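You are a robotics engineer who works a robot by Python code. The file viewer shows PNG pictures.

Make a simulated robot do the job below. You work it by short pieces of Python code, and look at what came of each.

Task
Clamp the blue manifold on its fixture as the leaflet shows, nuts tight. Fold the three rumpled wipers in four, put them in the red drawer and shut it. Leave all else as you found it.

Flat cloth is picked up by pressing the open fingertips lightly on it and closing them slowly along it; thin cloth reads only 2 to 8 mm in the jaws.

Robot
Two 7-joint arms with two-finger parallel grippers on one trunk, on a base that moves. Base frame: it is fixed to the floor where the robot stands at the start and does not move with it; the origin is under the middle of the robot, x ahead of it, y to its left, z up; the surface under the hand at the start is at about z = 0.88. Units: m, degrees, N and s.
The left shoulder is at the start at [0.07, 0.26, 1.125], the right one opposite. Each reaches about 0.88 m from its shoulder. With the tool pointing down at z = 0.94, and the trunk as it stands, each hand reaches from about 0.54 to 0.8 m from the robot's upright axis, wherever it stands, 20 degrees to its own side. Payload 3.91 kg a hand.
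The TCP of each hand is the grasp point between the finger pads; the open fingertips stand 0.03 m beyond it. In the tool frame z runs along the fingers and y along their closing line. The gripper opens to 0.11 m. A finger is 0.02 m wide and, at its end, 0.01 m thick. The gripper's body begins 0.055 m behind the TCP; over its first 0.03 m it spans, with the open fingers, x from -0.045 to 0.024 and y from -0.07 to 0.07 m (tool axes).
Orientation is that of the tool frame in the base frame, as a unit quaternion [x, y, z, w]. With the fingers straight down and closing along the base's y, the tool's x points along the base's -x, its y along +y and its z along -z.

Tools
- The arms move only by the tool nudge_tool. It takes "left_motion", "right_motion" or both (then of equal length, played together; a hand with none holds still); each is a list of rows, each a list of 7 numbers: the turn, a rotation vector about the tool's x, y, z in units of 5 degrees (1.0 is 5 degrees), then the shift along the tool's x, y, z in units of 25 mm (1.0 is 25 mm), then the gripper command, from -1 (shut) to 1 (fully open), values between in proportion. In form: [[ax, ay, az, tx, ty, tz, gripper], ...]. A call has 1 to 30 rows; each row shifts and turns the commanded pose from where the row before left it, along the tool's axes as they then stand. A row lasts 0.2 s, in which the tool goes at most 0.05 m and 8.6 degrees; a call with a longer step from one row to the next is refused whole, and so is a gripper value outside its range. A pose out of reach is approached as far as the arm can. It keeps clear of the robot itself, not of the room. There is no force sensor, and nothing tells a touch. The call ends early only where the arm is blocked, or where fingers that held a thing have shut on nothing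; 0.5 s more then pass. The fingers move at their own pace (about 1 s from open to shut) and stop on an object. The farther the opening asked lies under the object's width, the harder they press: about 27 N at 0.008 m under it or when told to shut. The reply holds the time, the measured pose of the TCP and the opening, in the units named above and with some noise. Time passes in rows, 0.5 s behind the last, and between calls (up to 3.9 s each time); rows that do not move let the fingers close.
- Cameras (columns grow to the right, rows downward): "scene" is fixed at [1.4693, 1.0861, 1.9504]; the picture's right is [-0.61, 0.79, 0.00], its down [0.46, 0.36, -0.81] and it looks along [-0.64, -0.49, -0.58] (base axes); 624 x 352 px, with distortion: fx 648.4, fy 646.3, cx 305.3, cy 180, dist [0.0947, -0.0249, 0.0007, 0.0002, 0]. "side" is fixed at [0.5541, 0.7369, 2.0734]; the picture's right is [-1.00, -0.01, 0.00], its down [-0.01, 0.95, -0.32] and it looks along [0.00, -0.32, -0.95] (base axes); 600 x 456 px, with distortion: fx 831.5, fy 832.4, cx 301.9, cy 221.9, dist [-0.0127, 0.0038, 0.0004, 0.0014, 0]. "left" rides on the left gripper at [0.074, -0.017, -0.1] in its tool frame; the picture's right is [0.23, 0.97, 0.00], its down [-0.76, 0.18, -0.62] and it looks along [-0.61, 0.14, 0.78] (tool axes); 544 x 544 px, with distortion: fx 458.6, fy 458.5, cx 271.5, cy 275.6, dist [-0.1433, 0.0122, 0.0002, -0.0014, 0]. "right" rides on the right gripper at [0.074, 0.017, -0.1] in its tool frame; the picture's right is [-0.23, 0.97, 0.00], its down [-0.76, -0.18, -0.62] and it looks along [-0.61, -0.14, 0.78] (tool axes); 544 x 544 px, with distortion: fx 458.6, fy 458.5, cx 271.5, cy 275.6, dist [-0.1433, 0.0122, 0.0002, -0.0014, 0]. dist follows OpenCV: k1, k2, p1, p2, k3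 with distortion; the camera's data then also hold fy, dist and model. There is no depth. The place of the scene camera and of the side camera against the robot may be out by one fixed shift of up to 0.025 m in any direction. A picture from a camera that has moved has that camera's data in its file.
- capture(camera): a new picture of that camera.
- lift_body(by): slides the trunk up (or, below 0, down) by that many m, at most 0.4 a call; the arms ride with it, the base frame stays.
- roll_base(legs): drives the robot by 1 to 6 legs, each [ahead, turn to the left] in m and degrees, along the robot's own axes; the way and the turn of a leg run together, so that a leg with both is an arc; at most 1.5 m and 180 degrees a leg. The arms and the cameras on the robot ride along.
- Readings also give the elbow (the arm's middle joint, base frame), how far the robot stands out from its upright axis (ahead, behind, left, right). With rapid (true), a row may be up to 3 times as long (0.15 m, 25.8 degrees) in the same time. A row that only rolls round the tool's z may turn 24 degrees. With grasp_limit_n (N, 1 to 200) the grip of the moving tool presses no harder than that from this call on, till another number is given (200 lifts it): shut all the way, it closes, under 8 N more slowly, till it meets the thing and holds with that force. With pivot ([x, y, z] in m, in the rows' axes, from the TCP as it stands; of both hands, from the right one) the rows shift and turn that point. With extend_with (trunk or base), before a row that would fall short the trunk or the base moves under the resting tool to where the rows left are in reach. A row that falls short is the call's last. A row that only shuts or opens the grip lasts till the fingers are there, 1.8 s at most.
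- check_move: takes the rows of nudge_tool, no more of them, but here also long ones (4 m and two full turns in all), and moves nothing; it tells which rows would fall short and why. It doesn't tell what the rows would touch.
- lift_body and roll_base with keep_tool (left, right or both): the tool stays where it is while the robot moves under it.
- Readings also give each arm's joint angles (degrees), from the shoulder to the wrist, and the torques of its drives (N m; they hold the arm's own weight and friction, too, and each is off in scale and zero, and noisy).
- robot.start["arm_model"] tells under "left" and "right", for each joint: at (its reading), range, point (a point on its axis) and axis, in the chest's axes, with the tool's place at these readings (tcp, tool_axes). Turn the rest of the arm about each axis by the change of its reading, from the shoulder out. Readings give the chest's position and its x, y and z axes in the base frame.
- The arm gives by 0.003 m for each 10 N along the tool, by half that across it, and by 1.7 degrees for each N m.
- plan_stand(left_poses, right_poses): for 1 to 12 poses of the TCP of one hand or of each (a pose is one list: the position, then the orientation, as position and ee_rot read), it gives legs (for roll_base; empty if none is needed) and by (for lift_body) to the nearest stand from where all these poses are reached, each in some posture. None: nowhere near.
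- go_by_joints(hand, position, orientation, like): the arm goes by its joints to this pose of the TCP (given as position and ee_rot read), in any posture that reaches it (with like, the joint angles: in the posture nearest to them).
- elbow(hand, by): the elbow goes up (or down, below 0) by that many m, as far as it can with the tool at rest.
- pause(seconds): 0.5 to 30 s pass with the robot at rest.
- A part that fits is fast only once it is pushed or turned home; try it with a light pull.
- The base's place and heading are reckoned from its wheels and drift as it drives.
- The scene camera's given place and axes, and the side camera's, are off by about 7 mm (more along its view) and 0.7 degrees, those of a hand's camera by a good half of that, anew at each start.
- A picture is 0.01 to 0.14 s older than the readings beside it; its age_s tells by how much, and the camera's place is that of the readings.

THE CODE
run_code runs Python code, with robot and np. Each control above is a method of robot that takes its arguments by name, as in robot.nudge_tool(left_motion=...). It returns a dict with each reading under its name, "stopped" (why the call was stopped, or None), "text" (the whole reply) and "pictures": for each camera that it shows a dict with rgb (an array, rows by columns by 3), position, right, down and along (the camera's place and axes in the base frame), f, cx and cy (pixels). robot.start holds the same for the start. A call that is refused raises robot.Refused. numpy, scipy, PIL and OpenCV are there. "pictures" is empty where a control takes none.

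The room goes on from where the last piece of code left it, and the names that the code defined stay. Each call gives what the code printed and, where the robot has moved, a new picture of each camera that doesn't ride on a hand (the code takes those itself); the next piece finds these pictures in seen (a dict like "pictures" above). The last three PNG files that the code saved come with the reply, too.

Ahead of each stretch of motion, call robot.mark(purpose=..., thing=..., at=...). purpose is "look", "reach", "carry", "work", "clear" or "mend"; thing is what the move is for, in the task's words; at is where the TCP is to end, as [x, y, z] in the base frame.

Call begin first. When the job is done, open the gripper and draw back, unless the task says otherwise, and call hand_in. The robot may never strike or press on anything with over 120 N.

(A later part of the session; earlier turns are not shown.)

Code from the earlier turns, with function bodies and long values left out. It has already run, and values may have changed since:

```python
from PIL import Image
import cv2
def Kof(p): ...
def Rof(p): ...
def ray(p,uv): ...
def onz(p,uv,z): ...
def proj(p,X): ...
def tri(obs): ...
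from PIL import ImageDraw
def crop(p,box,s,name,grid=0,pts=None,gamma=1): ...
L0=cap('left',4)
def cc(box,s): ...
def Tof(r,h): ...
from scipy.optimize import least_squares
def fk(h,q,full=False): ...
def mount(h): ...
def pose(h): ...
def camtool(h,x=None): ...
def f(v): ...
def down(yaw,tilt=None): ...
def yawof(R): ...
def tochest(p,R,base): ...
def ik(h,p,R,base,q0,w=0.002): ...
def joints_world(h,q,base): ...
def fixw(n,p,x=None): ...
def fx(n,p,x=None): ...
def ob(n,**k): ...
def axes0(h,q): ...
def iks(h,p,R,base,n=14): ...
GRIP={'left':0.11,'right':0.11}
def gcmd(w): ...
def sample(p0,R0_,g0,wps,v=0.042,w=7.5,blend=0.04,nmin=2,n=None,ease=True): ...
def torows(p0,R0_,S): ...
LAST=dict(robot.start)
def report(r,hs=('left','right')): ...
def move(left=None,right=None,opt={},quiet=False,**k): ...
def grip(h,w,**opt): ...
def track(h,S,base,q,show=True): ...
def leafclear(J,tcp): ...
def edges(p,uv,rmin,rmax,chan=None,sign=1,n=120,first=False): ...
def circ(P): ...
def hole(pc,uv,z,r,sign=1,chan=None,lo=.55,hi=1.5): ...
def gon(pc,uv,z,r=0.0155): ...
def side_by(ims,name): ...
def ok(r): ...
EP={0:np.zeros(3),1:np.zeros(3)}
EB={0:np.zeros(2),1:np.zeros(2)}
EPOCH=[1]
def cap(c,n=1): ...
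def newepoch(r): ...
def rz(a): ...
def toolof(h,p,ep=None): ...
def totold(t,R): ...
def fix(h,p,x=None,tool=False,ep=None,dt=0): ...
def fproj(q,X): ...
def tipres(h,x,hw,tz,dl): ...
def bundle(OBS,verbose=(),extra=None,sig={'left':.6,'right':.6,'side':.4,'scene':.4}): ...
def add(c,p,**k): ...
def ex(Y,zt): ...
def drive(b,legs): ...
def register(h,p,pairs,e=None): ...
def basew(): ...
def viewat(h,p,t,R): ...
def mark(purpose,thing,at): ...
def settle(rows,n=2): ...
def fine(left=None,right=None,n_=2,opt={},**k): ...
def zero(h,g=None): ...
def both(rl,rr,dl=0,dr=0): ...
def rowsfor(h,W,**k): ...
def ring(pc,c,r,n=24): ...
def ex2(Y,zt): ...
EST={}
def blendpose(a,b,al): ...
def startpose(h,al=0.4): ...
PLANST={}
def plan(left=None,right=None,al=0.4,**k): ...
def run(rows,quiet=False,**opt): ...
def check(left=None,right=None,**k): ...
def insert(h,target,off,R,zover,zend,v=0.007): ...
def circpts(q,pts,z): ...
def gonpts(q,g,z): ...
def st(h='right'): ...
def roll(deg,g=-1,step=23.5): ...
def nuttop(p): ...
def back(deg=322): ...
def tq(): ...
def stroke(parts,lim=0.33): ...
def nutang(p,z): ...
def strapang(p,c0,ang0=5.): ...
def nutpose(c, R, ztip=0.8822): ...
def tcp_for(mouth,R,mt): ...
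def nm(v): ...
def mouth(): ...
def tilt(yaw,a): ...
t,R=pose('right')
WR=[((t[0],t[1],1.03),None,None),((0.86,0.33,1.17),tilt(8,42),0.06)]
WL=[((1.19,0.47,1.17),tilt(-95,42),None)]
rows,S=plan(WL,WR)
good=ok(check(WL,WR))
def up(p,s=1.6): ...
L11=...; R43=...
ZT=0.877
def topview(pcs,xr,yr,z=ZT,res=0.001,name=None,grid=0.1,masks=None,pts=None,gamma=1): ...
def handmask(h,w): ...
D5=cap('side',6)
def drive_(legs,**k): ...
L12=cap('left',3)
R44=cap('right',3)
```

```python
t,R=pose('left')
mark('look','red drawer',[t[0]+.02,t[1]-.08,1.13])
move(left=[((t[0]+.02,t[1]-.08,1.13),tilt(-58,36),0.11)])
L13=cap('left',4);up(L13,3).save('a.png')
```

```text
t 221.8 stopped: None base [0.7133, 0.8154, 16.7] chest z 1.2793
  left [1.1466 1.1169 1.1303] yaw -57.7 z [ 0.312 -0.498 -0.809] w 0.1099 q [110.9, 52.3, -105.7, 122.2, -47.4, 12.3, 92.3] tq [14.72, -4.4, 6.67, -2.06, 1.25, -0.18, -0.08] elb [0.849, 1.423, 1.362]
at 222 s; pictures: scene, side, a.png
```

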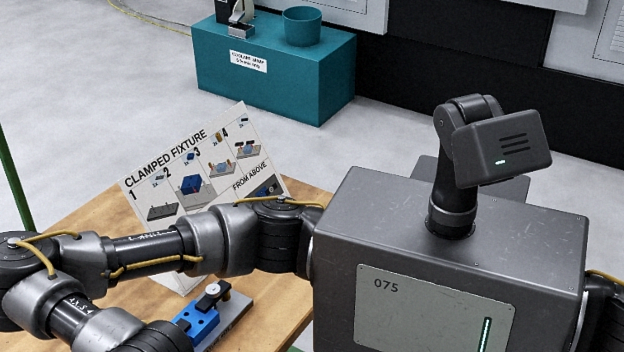

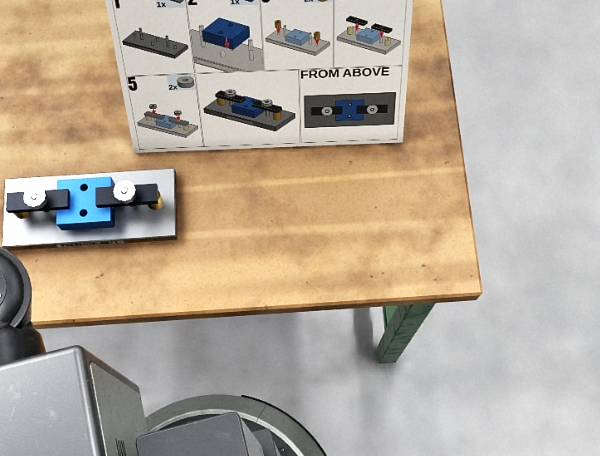

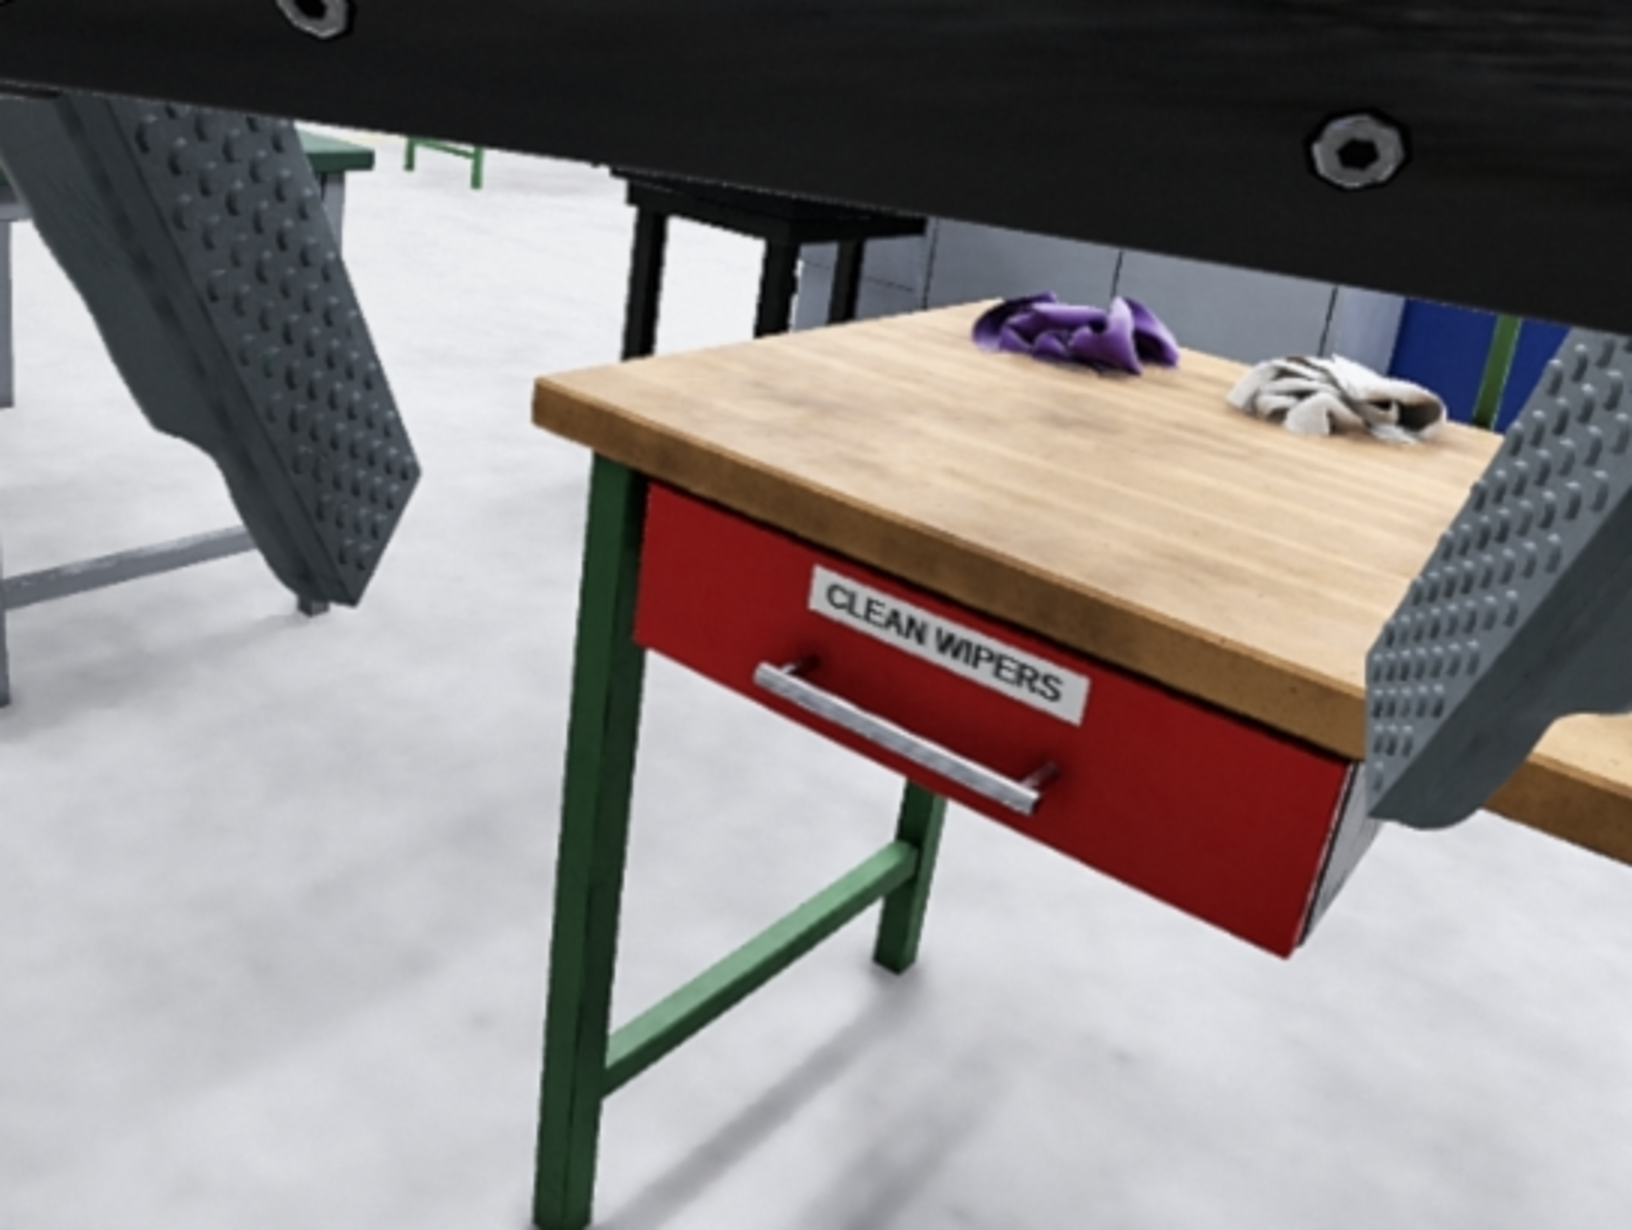

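```python
def U(x,y,s=3): return (543-(x/s-.5),409-(y/s-.5))
q=fx('left',L13)
e=onz(q,[U(535,380),U(1365,690),U(1630,795),U(995,300)],ZT);print(e)
d=e[0]-e[2];ang=np.arctan2(d[1],d[0]);print(np.degrees(ang))
ub=np.array([np.cos(np.radians(5)),np.sin(np.radians(5)),0]);vb=np.array([-ub[1],ub[0],0])
def onplane(q,uv,p0,n):
    d=ray(q,uv)[0];o=q['position'];return o+d*((p0-o)@n)/(d@n)
print('leg',onz(q,[U(535,1228),U(590,1230),U(872,962),U(895,975)],0))
for off in(0.0,0.015,0.03):
    p0=e[1]-vb*off;print(off,[onplane(q,U(*a),p0,vb).round(3) for a in((650,485),(635,640),(1350,765),(1287,958),(812,662),(1050,770))])
print('under edge',onplane(q,U(533,425),e[1],vb))
for off in(-0.005,-0.015,-0.025):
    print([onplane(q,U(*a),e[1]-vb*off,vb).round(3) for a in((757,674),(1035,800))])
print('purple',onz(q,[U(972,345),U(1140,375),U(1180,365)],ZT),'white',onz(q,[U(1228,405),U(1310,437),U(1445,430)],ZT))
```

```text
[[ 1.874   0.602   0.877 ]
 [ 1.2584  0.5304  0.877 ]
 [ 1.1225  0.5248  0.877 ]
 [ 1.9541 -0.1055  0.877 ]]
5.865973248227885
leg [[ 1.8472  0.5569  0.    ]
 [ 1.8119  0.5151  0.    ]
 [ 1.9161 -0.0415  0.    ]
 [ 1.8799 -0.0457  0.    ]]
0.0 [array([1.764, 0.575, 0.826]), array([1.763, 0.575, 0.702]), array([1.255, 0.53 , 0.834]), array([1.256, 0.53 , 0.708]), array([1.602, 0.56 , 0.752]), array([1.42 , 0.545, 0.755])]
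0.015 [array([1.779, 0.561, 0.819]), array([1.778, 0.561, 0.692]), array([1.259, 0.515, 0.827]), array([1.26 , 0.516, 0.698]), array([1.614, 0.546, 0.743]), array([1.428, 0.53 , 0.746])]
0.03 [array([1.794, 0.547, 0.811]), array([1.793, 0.547, 0.682]), array([1.263, 0.501, 0.819]), array([1.264, 0.501, 0.688]), array([1.625, 0.532, 0.734]), array([1.435, 0.516, 0.737])]
under edge [1.893  0.5859 0.8334]
[array([1.642, 0.569, 0.727]), array([1.423, 0.55 , 0.734])]
[array([1.634, 0.578, 0.733]), array([1.418, 0.559, 0.741])]
[array([1.626, 0.588, 0.74 ]), array([1.413, 0.569, 0.747])]
purple [[ 1.8216  0.1188  0.877 ]
 [ 1.6815  0.0313  0.877 ]
 [ 1.6864 -0.0602  0.877 ]] white [[ 1.5824  0.0396  0.877 ]
 [ 1.4918  0.0599  0.877 ]
 [ 1.4304 -0.1279  0.877 ]]
at 222 s; pictures: none, as the robot has not moved
```

```python
def newepoch(r):
    e=EPOCH[0]+1;b=np.array(r['robot x, y, heading'][:2]);o=EP[e-1];b0=EB[e-1]
    EB[e]=b;EP[e]=np.r_[rz(o[2])[:2,:2]@(b-b0)+b0+o[:2]-b,o[2]];EPOCH[0]=e
b0=basew()
s=least_squares(lambda v:drive(b0[:3],[[v[0],0],[v[1],-85-b0[2]]])[-1,:2]-[1.445,0.785],[.5,.3]);print(s.x)
mark('reach','purple wiper',[1.6,0.3,1.17])
r=drive_([[s.x[0],0],[s.x[1],-85-b0[2]]])
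# from here on: bench frame (X into the bench from its front edge, Y to the left, origin at the drawer's middle)
def tobench():
    e=EPOCH[0];bw=np.array(basew()[:2]);nb=rz(np.radians(85))[:2,:2]@(bw-[1.52,0.555]);EB[e+1]=EB[e].copy();EP[e+1]=np.r_[nb-EB[e],EP[e][2]+np.radians(85)];EPOCH[0]=e+1;EST.clear()
tobench();print(basew(),pose('left')[0],pose('right')[0],yawof(pose('left')[1]),yawof(pose('right')[1]))
L14=cap('left',2);R45=cap('right',2);side_by([up(L14),up(R45)],'a.png')
```

```text
[0.5078 0.3036]
t 229.5 stopped: None base [1.4226, 0.8188, -83.7] chest z 1.2793
  left [1.6807 0.3261 1.1299] yaw -159.3 z [-0.549 -0.209 -0.809] w 0.1099 q [110.7, 52.3, -105.6, 122.1, -47.3, 12.4, 91.8] tq [15.42, -4.5, 6.48, -2.44, 1.17, -0.07, -0.14] elb [1.993, 0.569, 1.362]
  right [1.405  0.3123 1.1705] yaw -11.6 z [ 0.653 -0.138 -0.744] w 0.0592 q [107.5, 40.7, -94.7, 125.7, -46.9, 3.1, 108.4] tq [18.15, -3.9, 7.9, -1.71, 1.44, -0.28, 0.08] elb [0.979, 0.408, 1.369]
(np.float64(1.4469646326267736), np.float64(0.7902259610681364), np.float64(-84.47641653296944), 1.2793)
(np.float64(-0.24069630695987443), np.float64(-0.05225615239996595), np.float64(0.5235834670305621), 1.2793) [0.242  0.1401 1.1299] [ 0.2317 -0.1357  1.1705] -74.2554315880215 73.35368927184699
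at 229 s; pictures: scene, side, a.png
```

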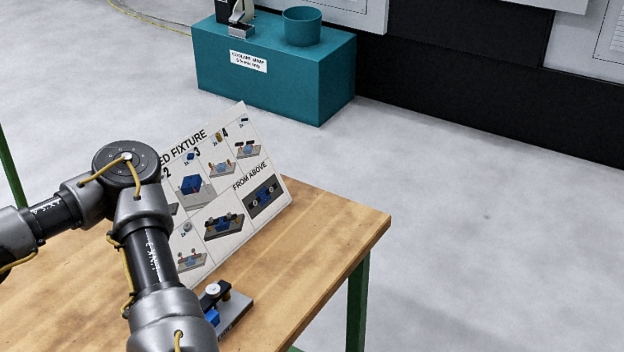

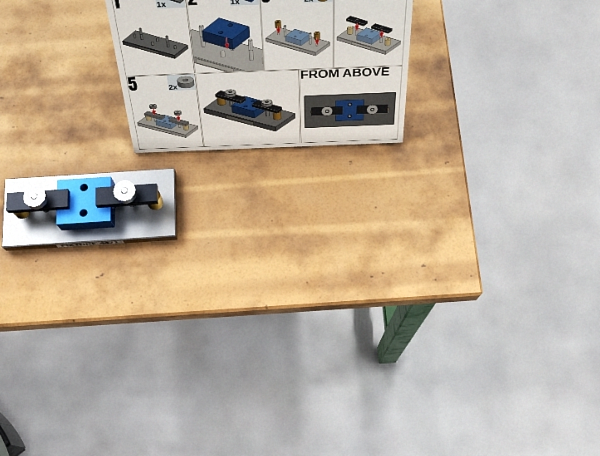

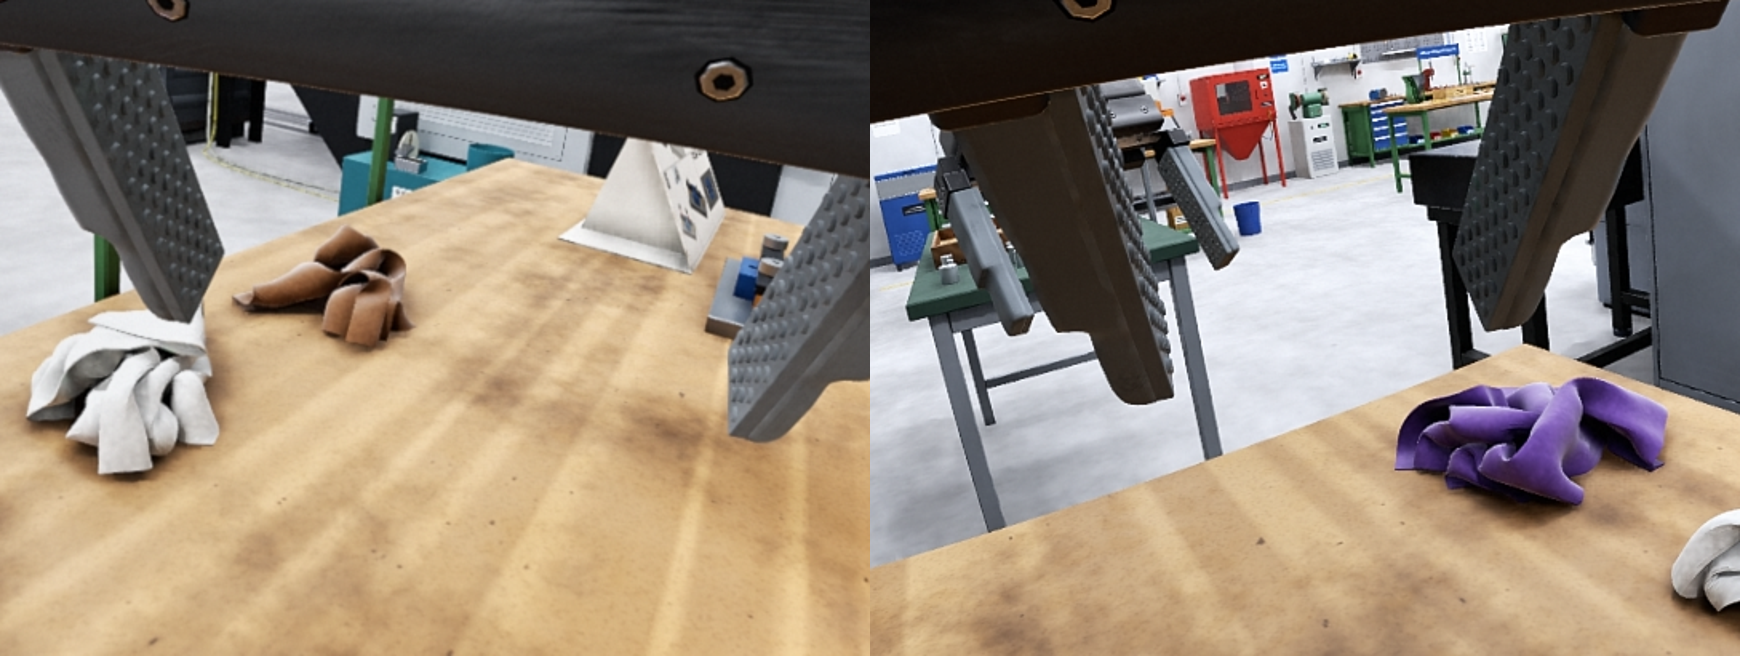

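```python
def topview(pcs,Xr,Yr,z=ZT,res=0.001,name=None,grid=0.05,masks=None,pts=None,gamma=1):
    """picture up = +X (ahead), picture left = +Y"""
    xs=np.arange(Xr[1],Xr[0],-res);ys=np.arange(Yr[1],Yr[0],-res);YY,XX=np.meshgrid(ys,xs);P=np.c_[XX.ravel(),YY.ravel(),np.full(XX.size,z)]
    out=np.zeros((*XX.shape,3),np.uint8);done=np.zeros(XX.shape,bool)
    for i,q in enumerate(pcs):
        c=(P-q['position'])@np.array([q['right'],q['down'],q['along']]).T
        good=(c[:,2]>0.02)&((c[:,0]**2+c[:,1]**2)<1.1*c[:,2]**2);uv=fproj(q,P);uv[~good]=-10
        mx=uv[:,0].reshape(XX.shape).astype(np.float32);my=uv[:,1].reshape(XX.shape).astype(np.float32)
        im=cv2.remap(q['rgb'],mx,my,cv2.INTER_CUBIC);m=q.get('mask',np.ones(q['rgb'].shape[:2],np.uint8))
        k=(cv2.remap(m,mx,my,cv2.INTER_NEAREST)>0)&~done;out[k]=im[k];done|=k
    if gamma!=1: out=(255*(out/255.)**gamma).astype(np.uint8)
    im=Image.fromarray(out);d=ImageDraw.Draw(im)
    if grid:
        gx=np.arange(np.ceil(Xr[0]/grid)*grid,Xr[1],grid);gy=np.arange(np.ceil(Yr[0]/grid)*grid,Yr[1],grid)
        for y in gy:
            d.text(((Yr[1]-y)/res-10,2),'%.2f'%y,fill='cyan')
            for x in gx:
                u,v=(Yr[1]-y)/res,(Xr[1]-x)/res;d.line([u-2,v,u+2,v],fill='cyan');d.line([u,v-2,u,v+2],fill='cyan')
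        for x in gx: d.text((2,(Xr[1]-x)/res-5),'%.2f'%x,fill='cyan')
    if pts is not None:
        for p in pts: u,v=(Yr[1]-p[1])/res,(Xr[1]-p[0])/res;d.ellipse([u-3,v-3,u+3,v+3],fill='lime')
    if name: im.save(name)
    return im
def shot(h,n=3):
    q=fx(h,cap(h,n));q['mask']=handmask(h,LAST[h+'_grip_width']);return q
def lookview(q,target,span,name=None,size=800,gamma=1,upv=(0,0,1),pts=None):
    """upright, undistorted view of a hand picture round a target point; returns a virtual pinhole camera"""
    o=q['position'];a=np.array(target,float)-o;D=np.linalg.norm(a);a/=D;u=np.array(upv,float)
    if abs(a@u)>0.93: u=np.array([1.,0,0])
    r=np.cross(a,u);r/=np.linalg.norm(r);dn=np.cross(a,r);f=size*D/span
    V={'position':o,'right':r,'down':dn,'along':a,'f':f,'fy':f,'cx':size/2,'cy':size/2,'dist':np.zeros(5)}
    xx,yy=np.meshgrid(np.arange(size),np.arange(size));P=o+a+np.outer((xx.ravel()-size/2)/f,r)+np.outer((yy.ravel()-size/2)/f,dn)
    uv=fproj(q,P).astype(np.float32);c=(P-o)@np.array([q['right'],q['down'],q['along']]).T;uv[(c[:,2]<.05)|(c[:,0]**2+c[:,1]**2>1.1*c[:,2]**2)]=-10
    im=cv2.remap(q['rgb'],uv[:,0].reshape(size,size),uv[:,1].reshape(size,size),cv2.INTER_CUBIC)
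    if gamma!=1: im=(255*(im/255.)**gamma).astype(np.uint8)
    V['rgb']=im;I_=Image.fromarray(im);d=ImageDraw.Draw(I_)
    for k in range(100,size,100): d.line([k,0,k,6],fill='cyan');d.text((k+2,6),str(k),fill='cyan');d.line([0,k,6,k],fill='cyan');d.text((8,k-5),str(k),fill='cyan')
    if pts is not None:
        for x,y in fproj(V,pts): d.ellipse([x-3,y-3,x+3,y+3],fill='lime')
    V['im']=I_
    if name: I_.save(name)
    return V
qa=shot('right',6);qb=shot('left',6)
Va=lookview(qa,(0.54,0.2,0.9),0.32,gamma=.7);Vb=lookview(qb,(0.58,-0.07,0.9),0.32);side_by([Va['im'],Vb['im']],'a.png')
topview([qb,qa],(0,0.75),(-0.7,0.45),name='b.png',grid=.1)
Vn=lookview(qb,(0.17,-0.65,0.93),0.16,name='c.png',size=700,gamma=.7)
```

```text
at 229 s; pictures: a.png, b.png, c.png
```

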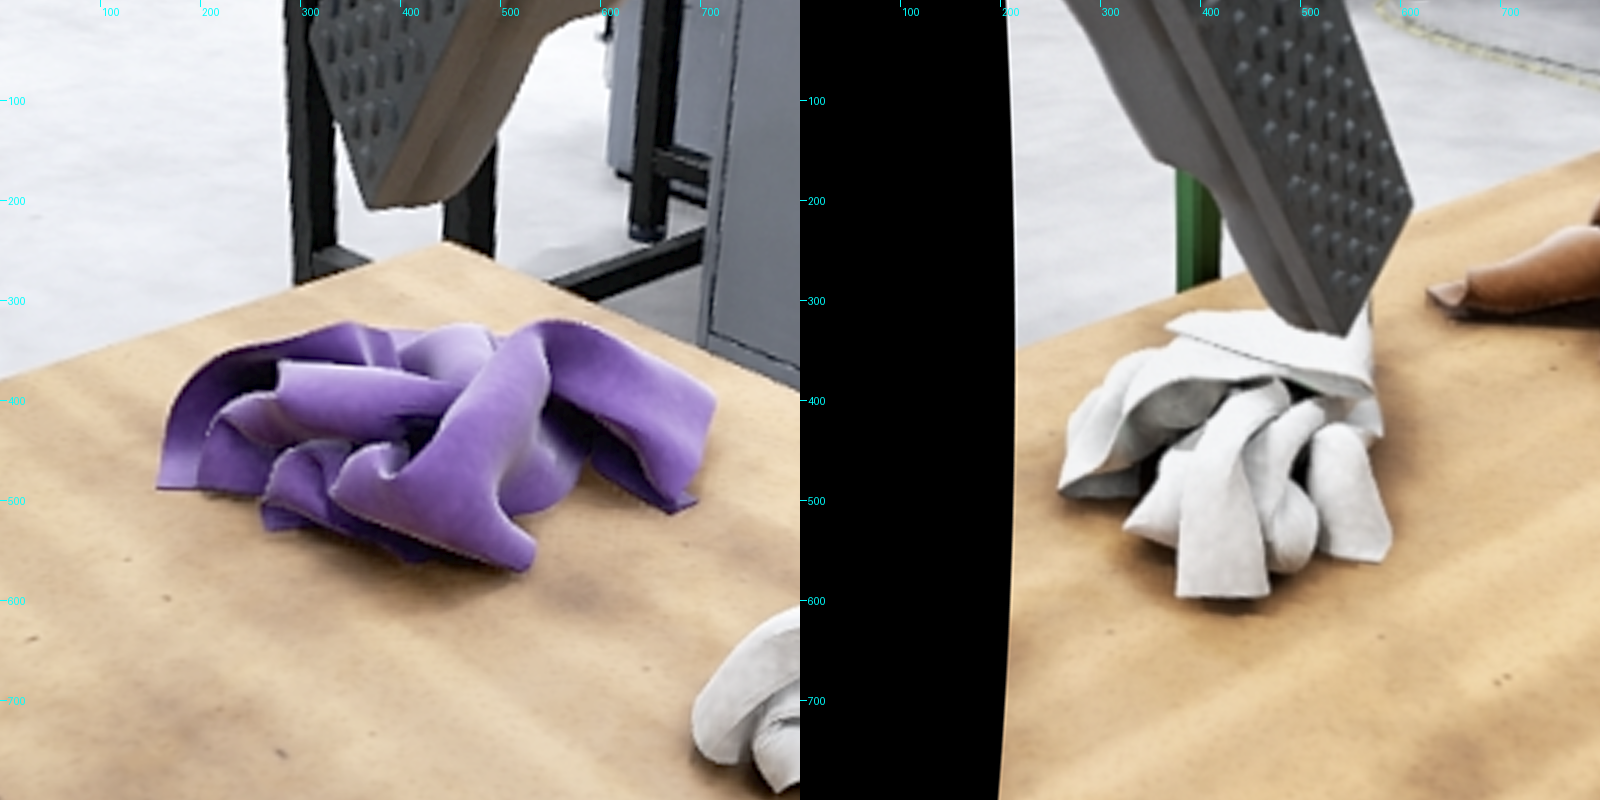

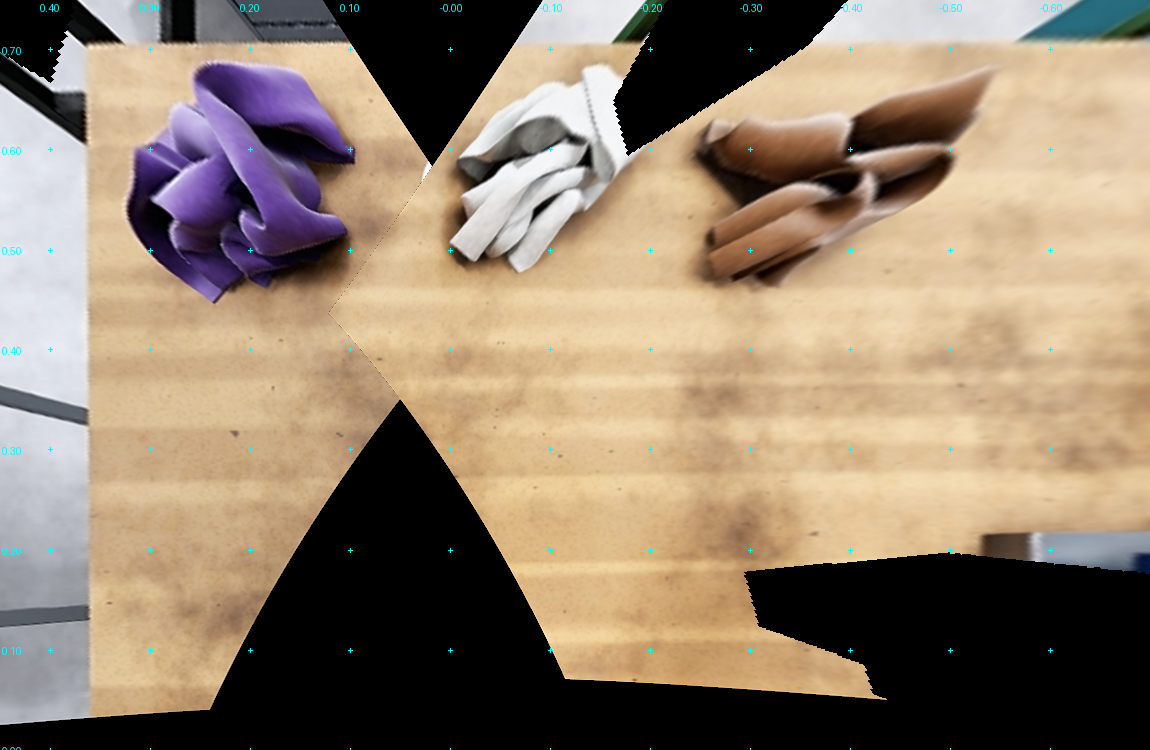

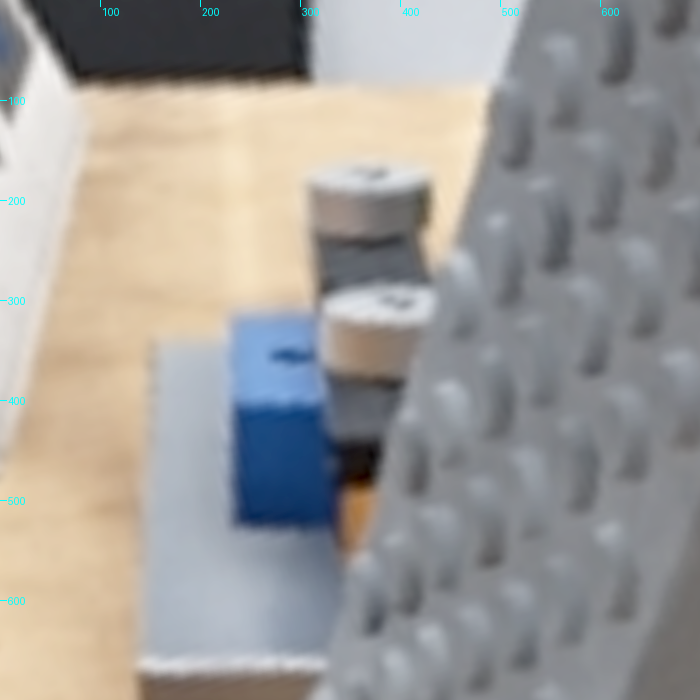

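```python
def sim(left=None,right=None,**k):
    rows,S=plan(left,right,**k);PLANST.clear()
    for h in S:
        o=track(h,S[h],basew(),LAST[h+'_joint angles'],show=False);print(h,len(o),'rows; end q',o[-1][0].round(),'max err %.2f'%max(a[1] for a in o),'elbow',o[-1][2][3].round(2))
def go(left=None,right=None,opt={},n_=0,**k):
    rows,S=plan(left,right,**k);keep=dict(PLANST)
    N=len(next(iter(rows.values())))
    r=robot.check_move(**{h+'_motion':rows[h][:30] for h in rows})
    if not ok(r) and 'extend_with' not in opt: print('NOT MOVED:',r['text']);PLANST.clear();return None
    PLANST.update(keep);return run(settle(rows,n_),**opt)
W=[((0.42,0.245,1.08),tilt(-45,12),0.11)]
sim(W);mark('reach','purple wiper',W[0][0]);go(W)
qb=shot('left',5);Vb=lookview(qb,(0.55,0.2,0.9),0.30,name='a.png',size=1200,gamma=.7)
```

```text
left 7 rows; end q [ 109.   29. -120.   71.  -63.   22.   90.] max err 0.00 elbow [0.16 0.37 1.38]
t 231.3 stopped: None base [1.4226, 0.8188, -83.7] chest z 1.2791
  left [0.4196 0.2451 1.0797] yaw -44.9 z [ 0.144 -0.15  -0.978] w 0.1099 q [108.2, 29.1, -118.4, 69.9, -64.3, 22.5, 88.8] tq [23.1, -2.24, 5.41, -3.44, 0.41, -0.11, -0.09] elb [1.882, 0.467, 1.373]
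at 231 s; pictures: scene, side, a.png
```

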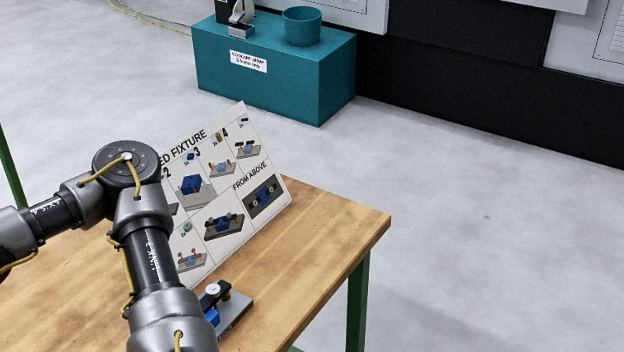

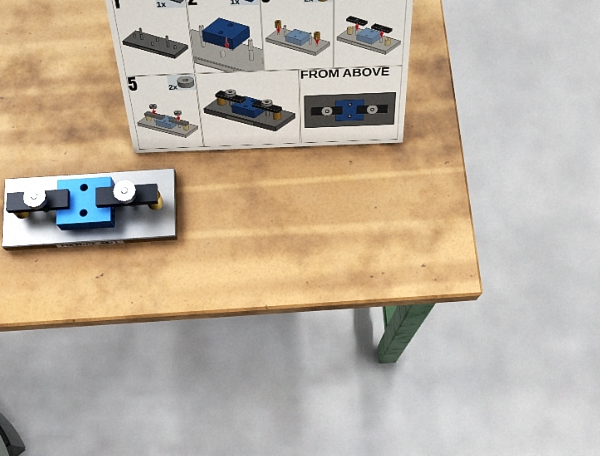

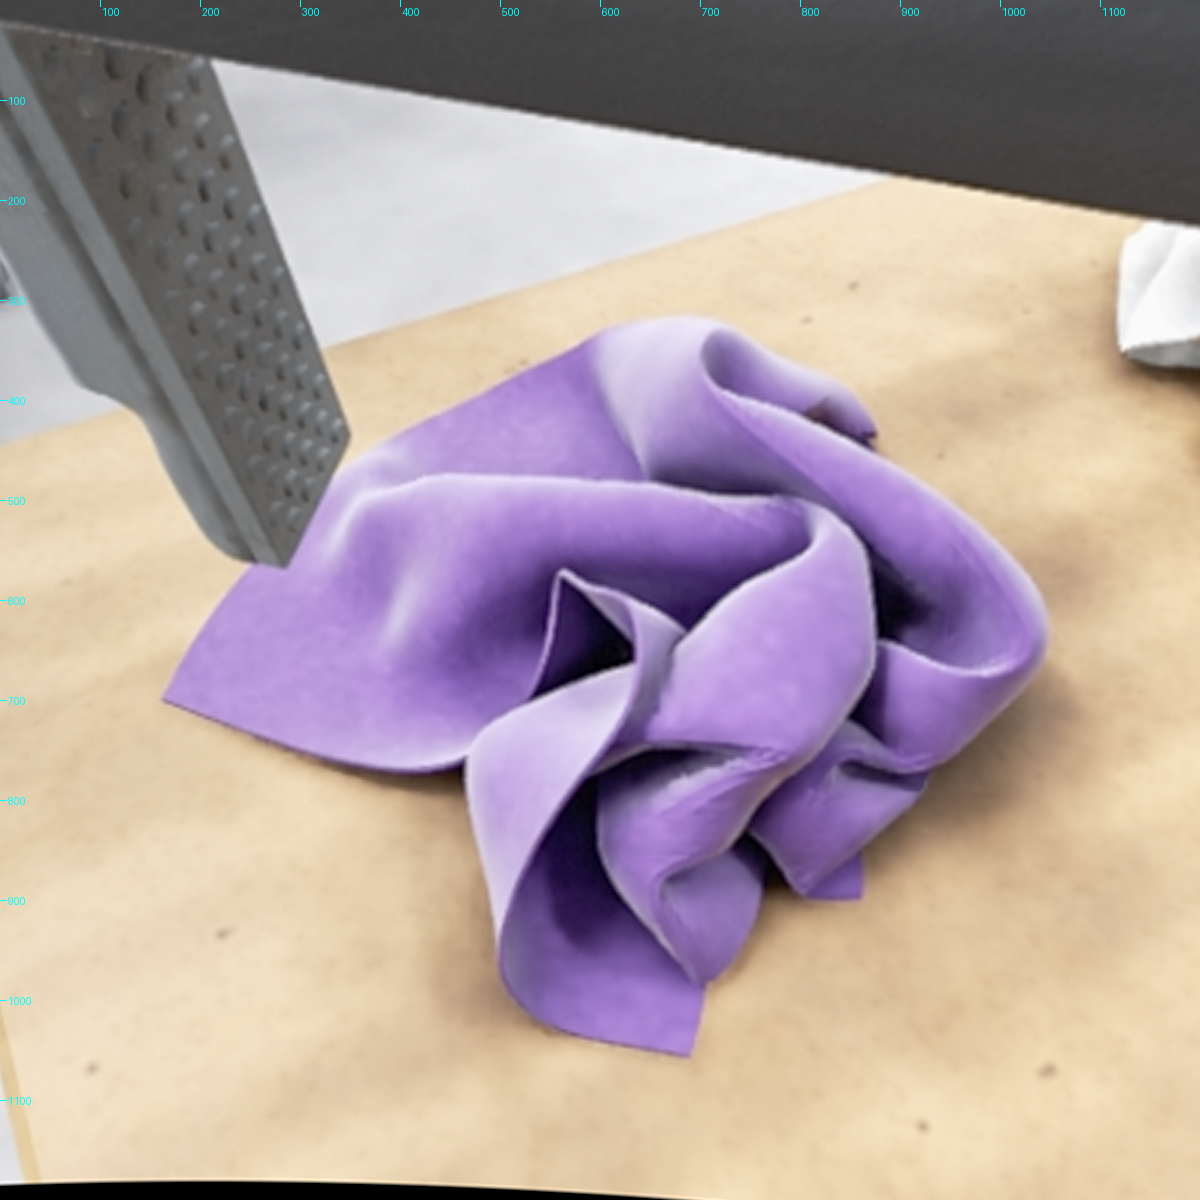

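```python
def dirn(a,b): d=np.array(b)-np.array(a);return np.degrees(np.arctan2(d[1],d[0]))
zc=ZT+.002
C1=onz(Vb,(163,700),zc);C2=onz(Vb,(690,1055),zc);C3=onz(Vb,(862,897),zc);C4=onz(Vb,(876,435),zc)
print(C1,dirn(C1,onz(Vb,(330,760),zc)),dirn(C1,onz(Vb,(235,585),zc)))
print(C2,dirn(C2,onz(Vb,(560,1030),zc)),dirn(C2,onz(Vb,(705,985),zc)),tri([(Vb,(690,1055)),(Va,(157,488))]))
print(C3,tri([(Vb,(862,897)),(Va,(266,530))]),C4,tri([(Vb,(876,435)),(Va,(696,502))]))
print('speck z',tri([(Vb,(1047,1070)),(Va,(281,753))]),tri([(Vb,(223,933)),(Va,(128,560))]))
topview([qb],(0.38,0.72),(0.05,0.39),res=.0004,name='a.png',gamma=.7,z=zc)
```

```text
[0.5858 0.3062 0.879 ] -138.82511332198848 -43.03641821895446
[0.4445 0.2315 0.879 ] 52.16097234046558 -40.557549087423624 (array([0.4444, 0.2317, 0.8802]), [0.0004, 0.0004])
[0.4595 0.1785 0.879 ] (array([0.459 , 0.1792, 0.8807]), [0.0002, 0.0002]) [0.5881 0.0882 0.879 ] (array([0.5892, 0.0885, 0.8826]), [0.0032, 0.0032])
speck z (array([0.4266, 0.1354, 0.8187]), [0.0051, 0.0051]) (array([0.5104, 0.3164, 0.8107]), [0.0398, 0.0398])
at 231 s; pictures: a.png
```

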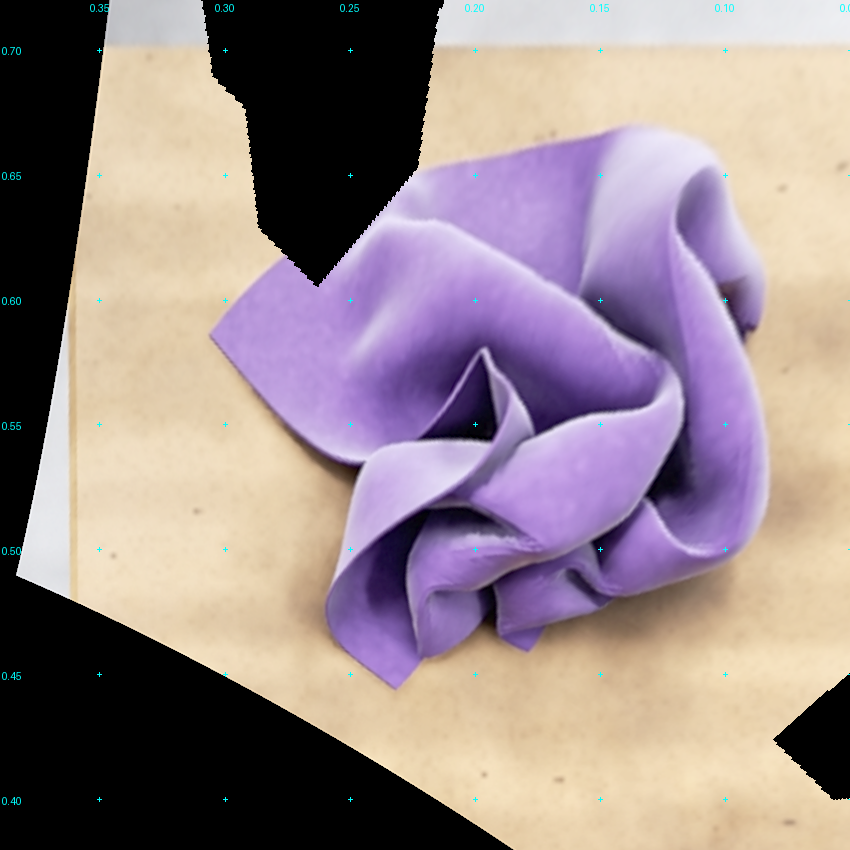

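```python
def uv2(a): return np.array([np.cos(np.radians(a)),np.sin(np.radians(a)),0])
pc=C1+0.012*uv2(-49)+0.012*uv2(-139)
mark('reach','purple wiper',[pc[0],pc[1],0.91])
r=drive_([[0.115,0]])
W=[((pc[0],pc[1],0.955),down(-139),0.032)]
sim(W);go(W,n_=1)
qb=shot('left',3);topview([qb],(0.52,0.66),(0.22,0.37),res=.0002,name='a.png',gamma=.7,z=zc,grid=.02,pts=[C1,pc])
```

```text
t 233.2 stopped: None base [1.4306, 0.7051, -83.7] chest z 1.2791
  left [0.534  0.2458 1.0811] yaw -44.9 z [ 0.147 -0.149 -0.978] w 0.1099 q [108.2, 29.2, -118.4, 70.1, -64.3, 22.3, 88.8] tq [22.5, -2.76, 5.24, -3.46, 0.39, -0.17, -0.08] elb [1.894, 0.352, 1.373]
  right [ 0.3462 -0.1347  1.1715] yaw 73.6 z [ 0.194  0.639 -0.744] w 0.0592 q [107.5, 40.8, -94.7, 125.7, -46.9, 3.1, 108.4] tq [17.53, -3.9, 7.32, -1.52, 1.36, -0.42, 0.11] elb [0.991, 0.292, 1.369]
(np.float64(-0.12676847622476783), np.float64(-0.05574031427808357), np.float64(0.5235834670305621), 1.2791)
left 15 rows; end q [  89.    7. -147.   23.  -57.   50.  -18.] max err 0.66 elbow [0.32 0.24 1.25]
NOT MOVED: left hand would fall short: row 13, 14 (row 13: joint 3 at its end (1 is at the shoulder); short by 0.006 m and 4.0 degrees; another posture of the arm reaches the last pose; with extend_with the robot looks for a place from which the rows are in reach)
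at 233 s; pictures: scene, side, a.png
```

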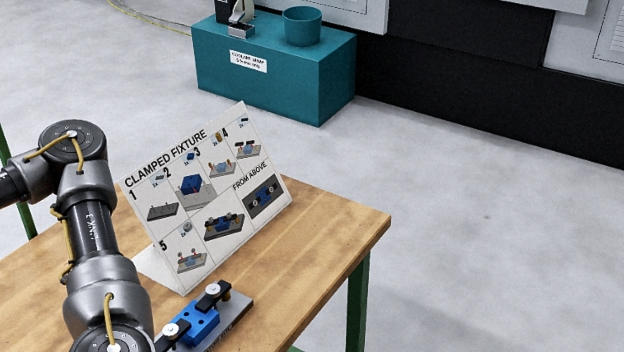

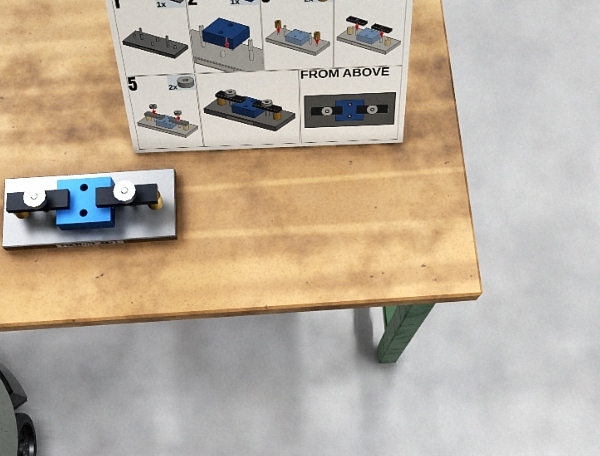

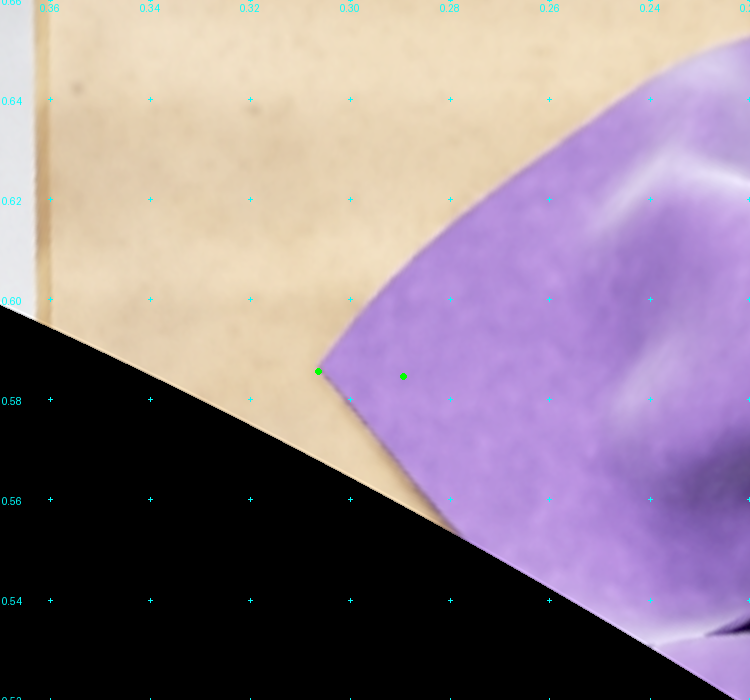

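```python
def tipto(p,R,ztip):
    """TCP that puts the middle of the fingertips at p (xy) with their lowest corner at ztip"""
    low=0.0095*abs(R[2,0]);return np.array([p[0],p[1],ztip+low])-R[:,2]*0.0315
Rp=tilt(-139,-13);tp=tipto(pc,Rp,ZT);print(tp,Rp[:,2])
q,e=ik('left',tp,Rp,basew(),LAST['left_joint angles']);print(q,e)
W=[(tp+[-.01,0,0.06],Rp,0.032),(tp+[0,0,0.012],Rp,0.032)]
sim(W);go(W,n_=1,blend=.02)
qb=shot('left',3);side_by([topview([qb],(0.52,0.66),(0.22,0.37),res=.0002,gamma=.7,z=zc,grid=.02,pts=[C1,pc]),up(qb,1.7)],'a.png')
```

```text
[0.5793 0.2847 0.9098] [ 0.1698  0.1476 -0.9744]
[  93.4213   12.0684 -147.       48.9482  -43.6873   23.1258    1.3707] 0.0018251652009141192
left 16 rows; end q [  95.   12. -147.   50.  -44.   23.    2.] max err 0.00 elbow [0.31 0.27 1.29]
t 237.0 stopped: None base [1.4306, 0.7052, -83.7] chest z 1.2783
  left [0.58   0.2846 0.9208] yaw -139.1 z [ 0.169  0.15  -0.974] w 0.0319 q [89.0, 14.9, -125.0, 41.1, -60.6, 12.7, -16.1] tq [25.36, -0.27, 2.73, -3.99, 0.15, -0.42, -0.08] elb [1.811, 0.302, 1.254]
at 237 s; pictures: scene, side, a.png
```

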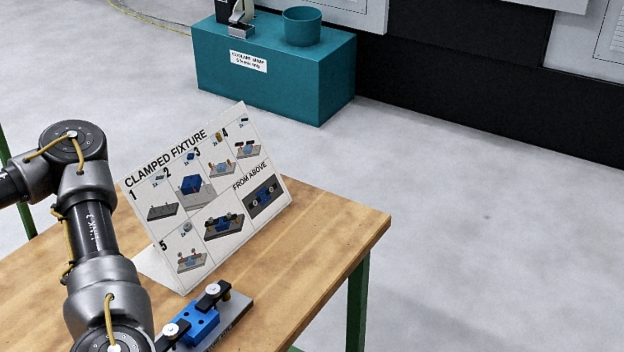

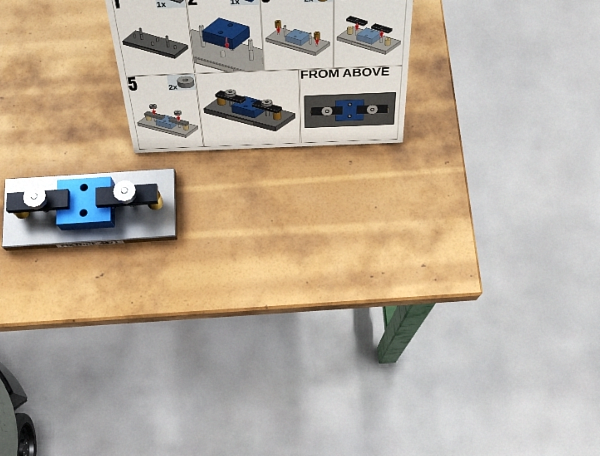

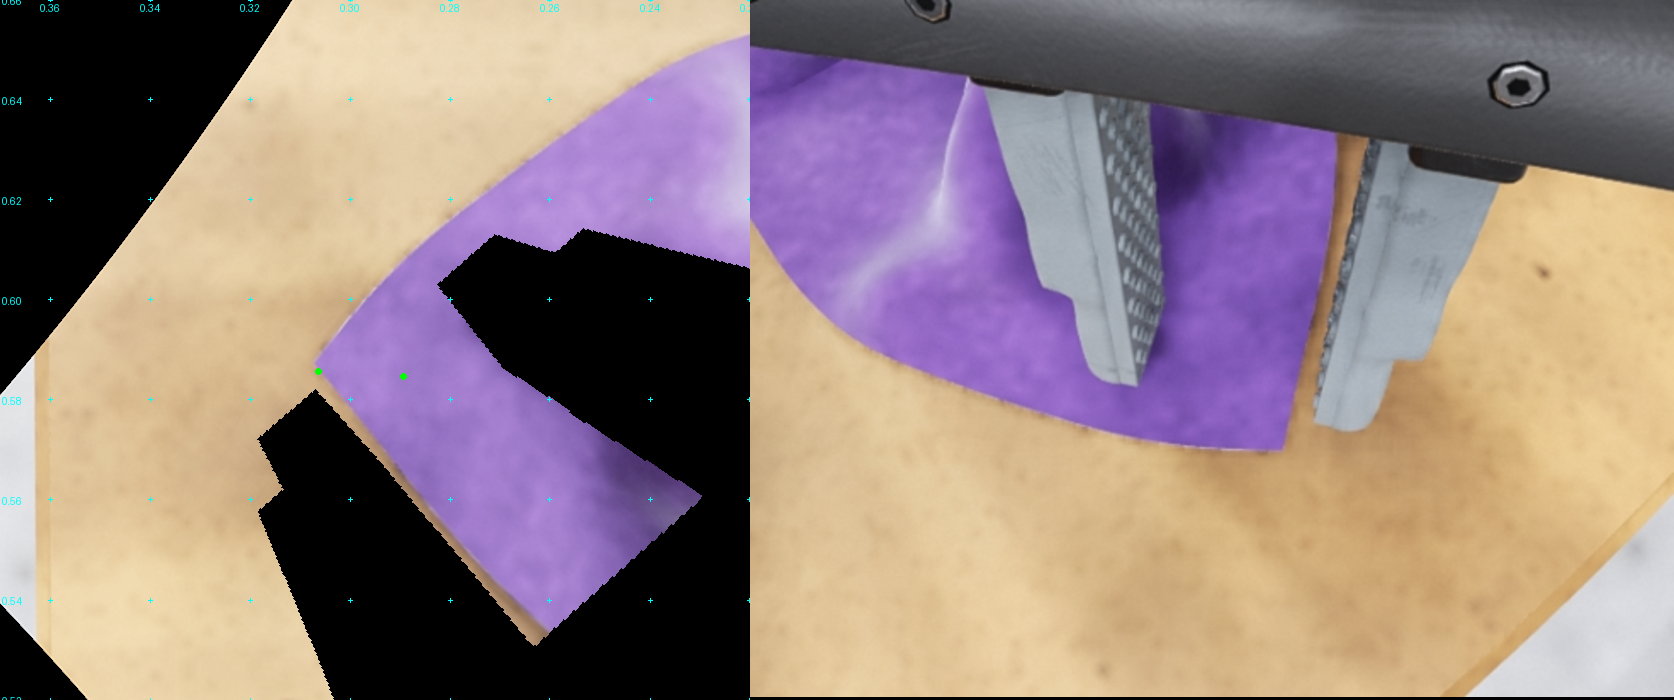

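```python
def closerows(w0,step=0.005):
    ws=list(np.arange(w0-step,0.0119,-step));return [[0,0,0,0,0,0,gcmd(w)] for w in ws]+[[0,0,0,0,0,0,-1]]
mark('reach','purple wiper',tp)
fine(left=[(tp+[0,0,-0.001],Rp,0.032)],v=0.006,n_=0);lag=st('left')
qa1=shot('left',2)
r=run({'left':closerows(0.032)});st('left')
qa2=shot('left',2);side_by([up(qa1,1.6),up(qa2,1.6)],'a.png')
```

```text
t 238.1 stopped: None base [1.4306, 0.7052, -83.7] chest z 1.2785
  left [0.5803 0.2845 0.9126] yaw -139.0 z [ 0.174  0.148 -0.974] w 0.0322 q [87.9, 14.5, -125.2, 39.7, -59.6, 12.8, -16.4] tq [20.25, -0.76, 1.48, -2.78, -0.35, -0.02, -0.13] elb [1.809, 0.302, 1.247]
  meas z 0.9126 cmd z 0.9088  xy err [ 0.0011 -0.0002]  yaw lag -0.0
t 249.1 stopped: None base [1.4306, 0.7052, -83.7] chest z 1.2783
  left [0.5798 0.2836 0.9126] yaw -138.9 z [ 0.179  0.145 -0.973] w 0.0032 q [88.1, 15.2, -124.5, 41.3, -59.5, 11.7, -15.8] tq [20.07, -0.83, 1.58, -3.07, -0.2, 0.05, -0.13] elb [1.813, 0.303, 1.249]
  meas z 0.9126 cmd z 0.9088  xy err [ 0.0005 -0.0011]  yaw lag 0.1
at 249 s; pictures: scene, side, a.png
```

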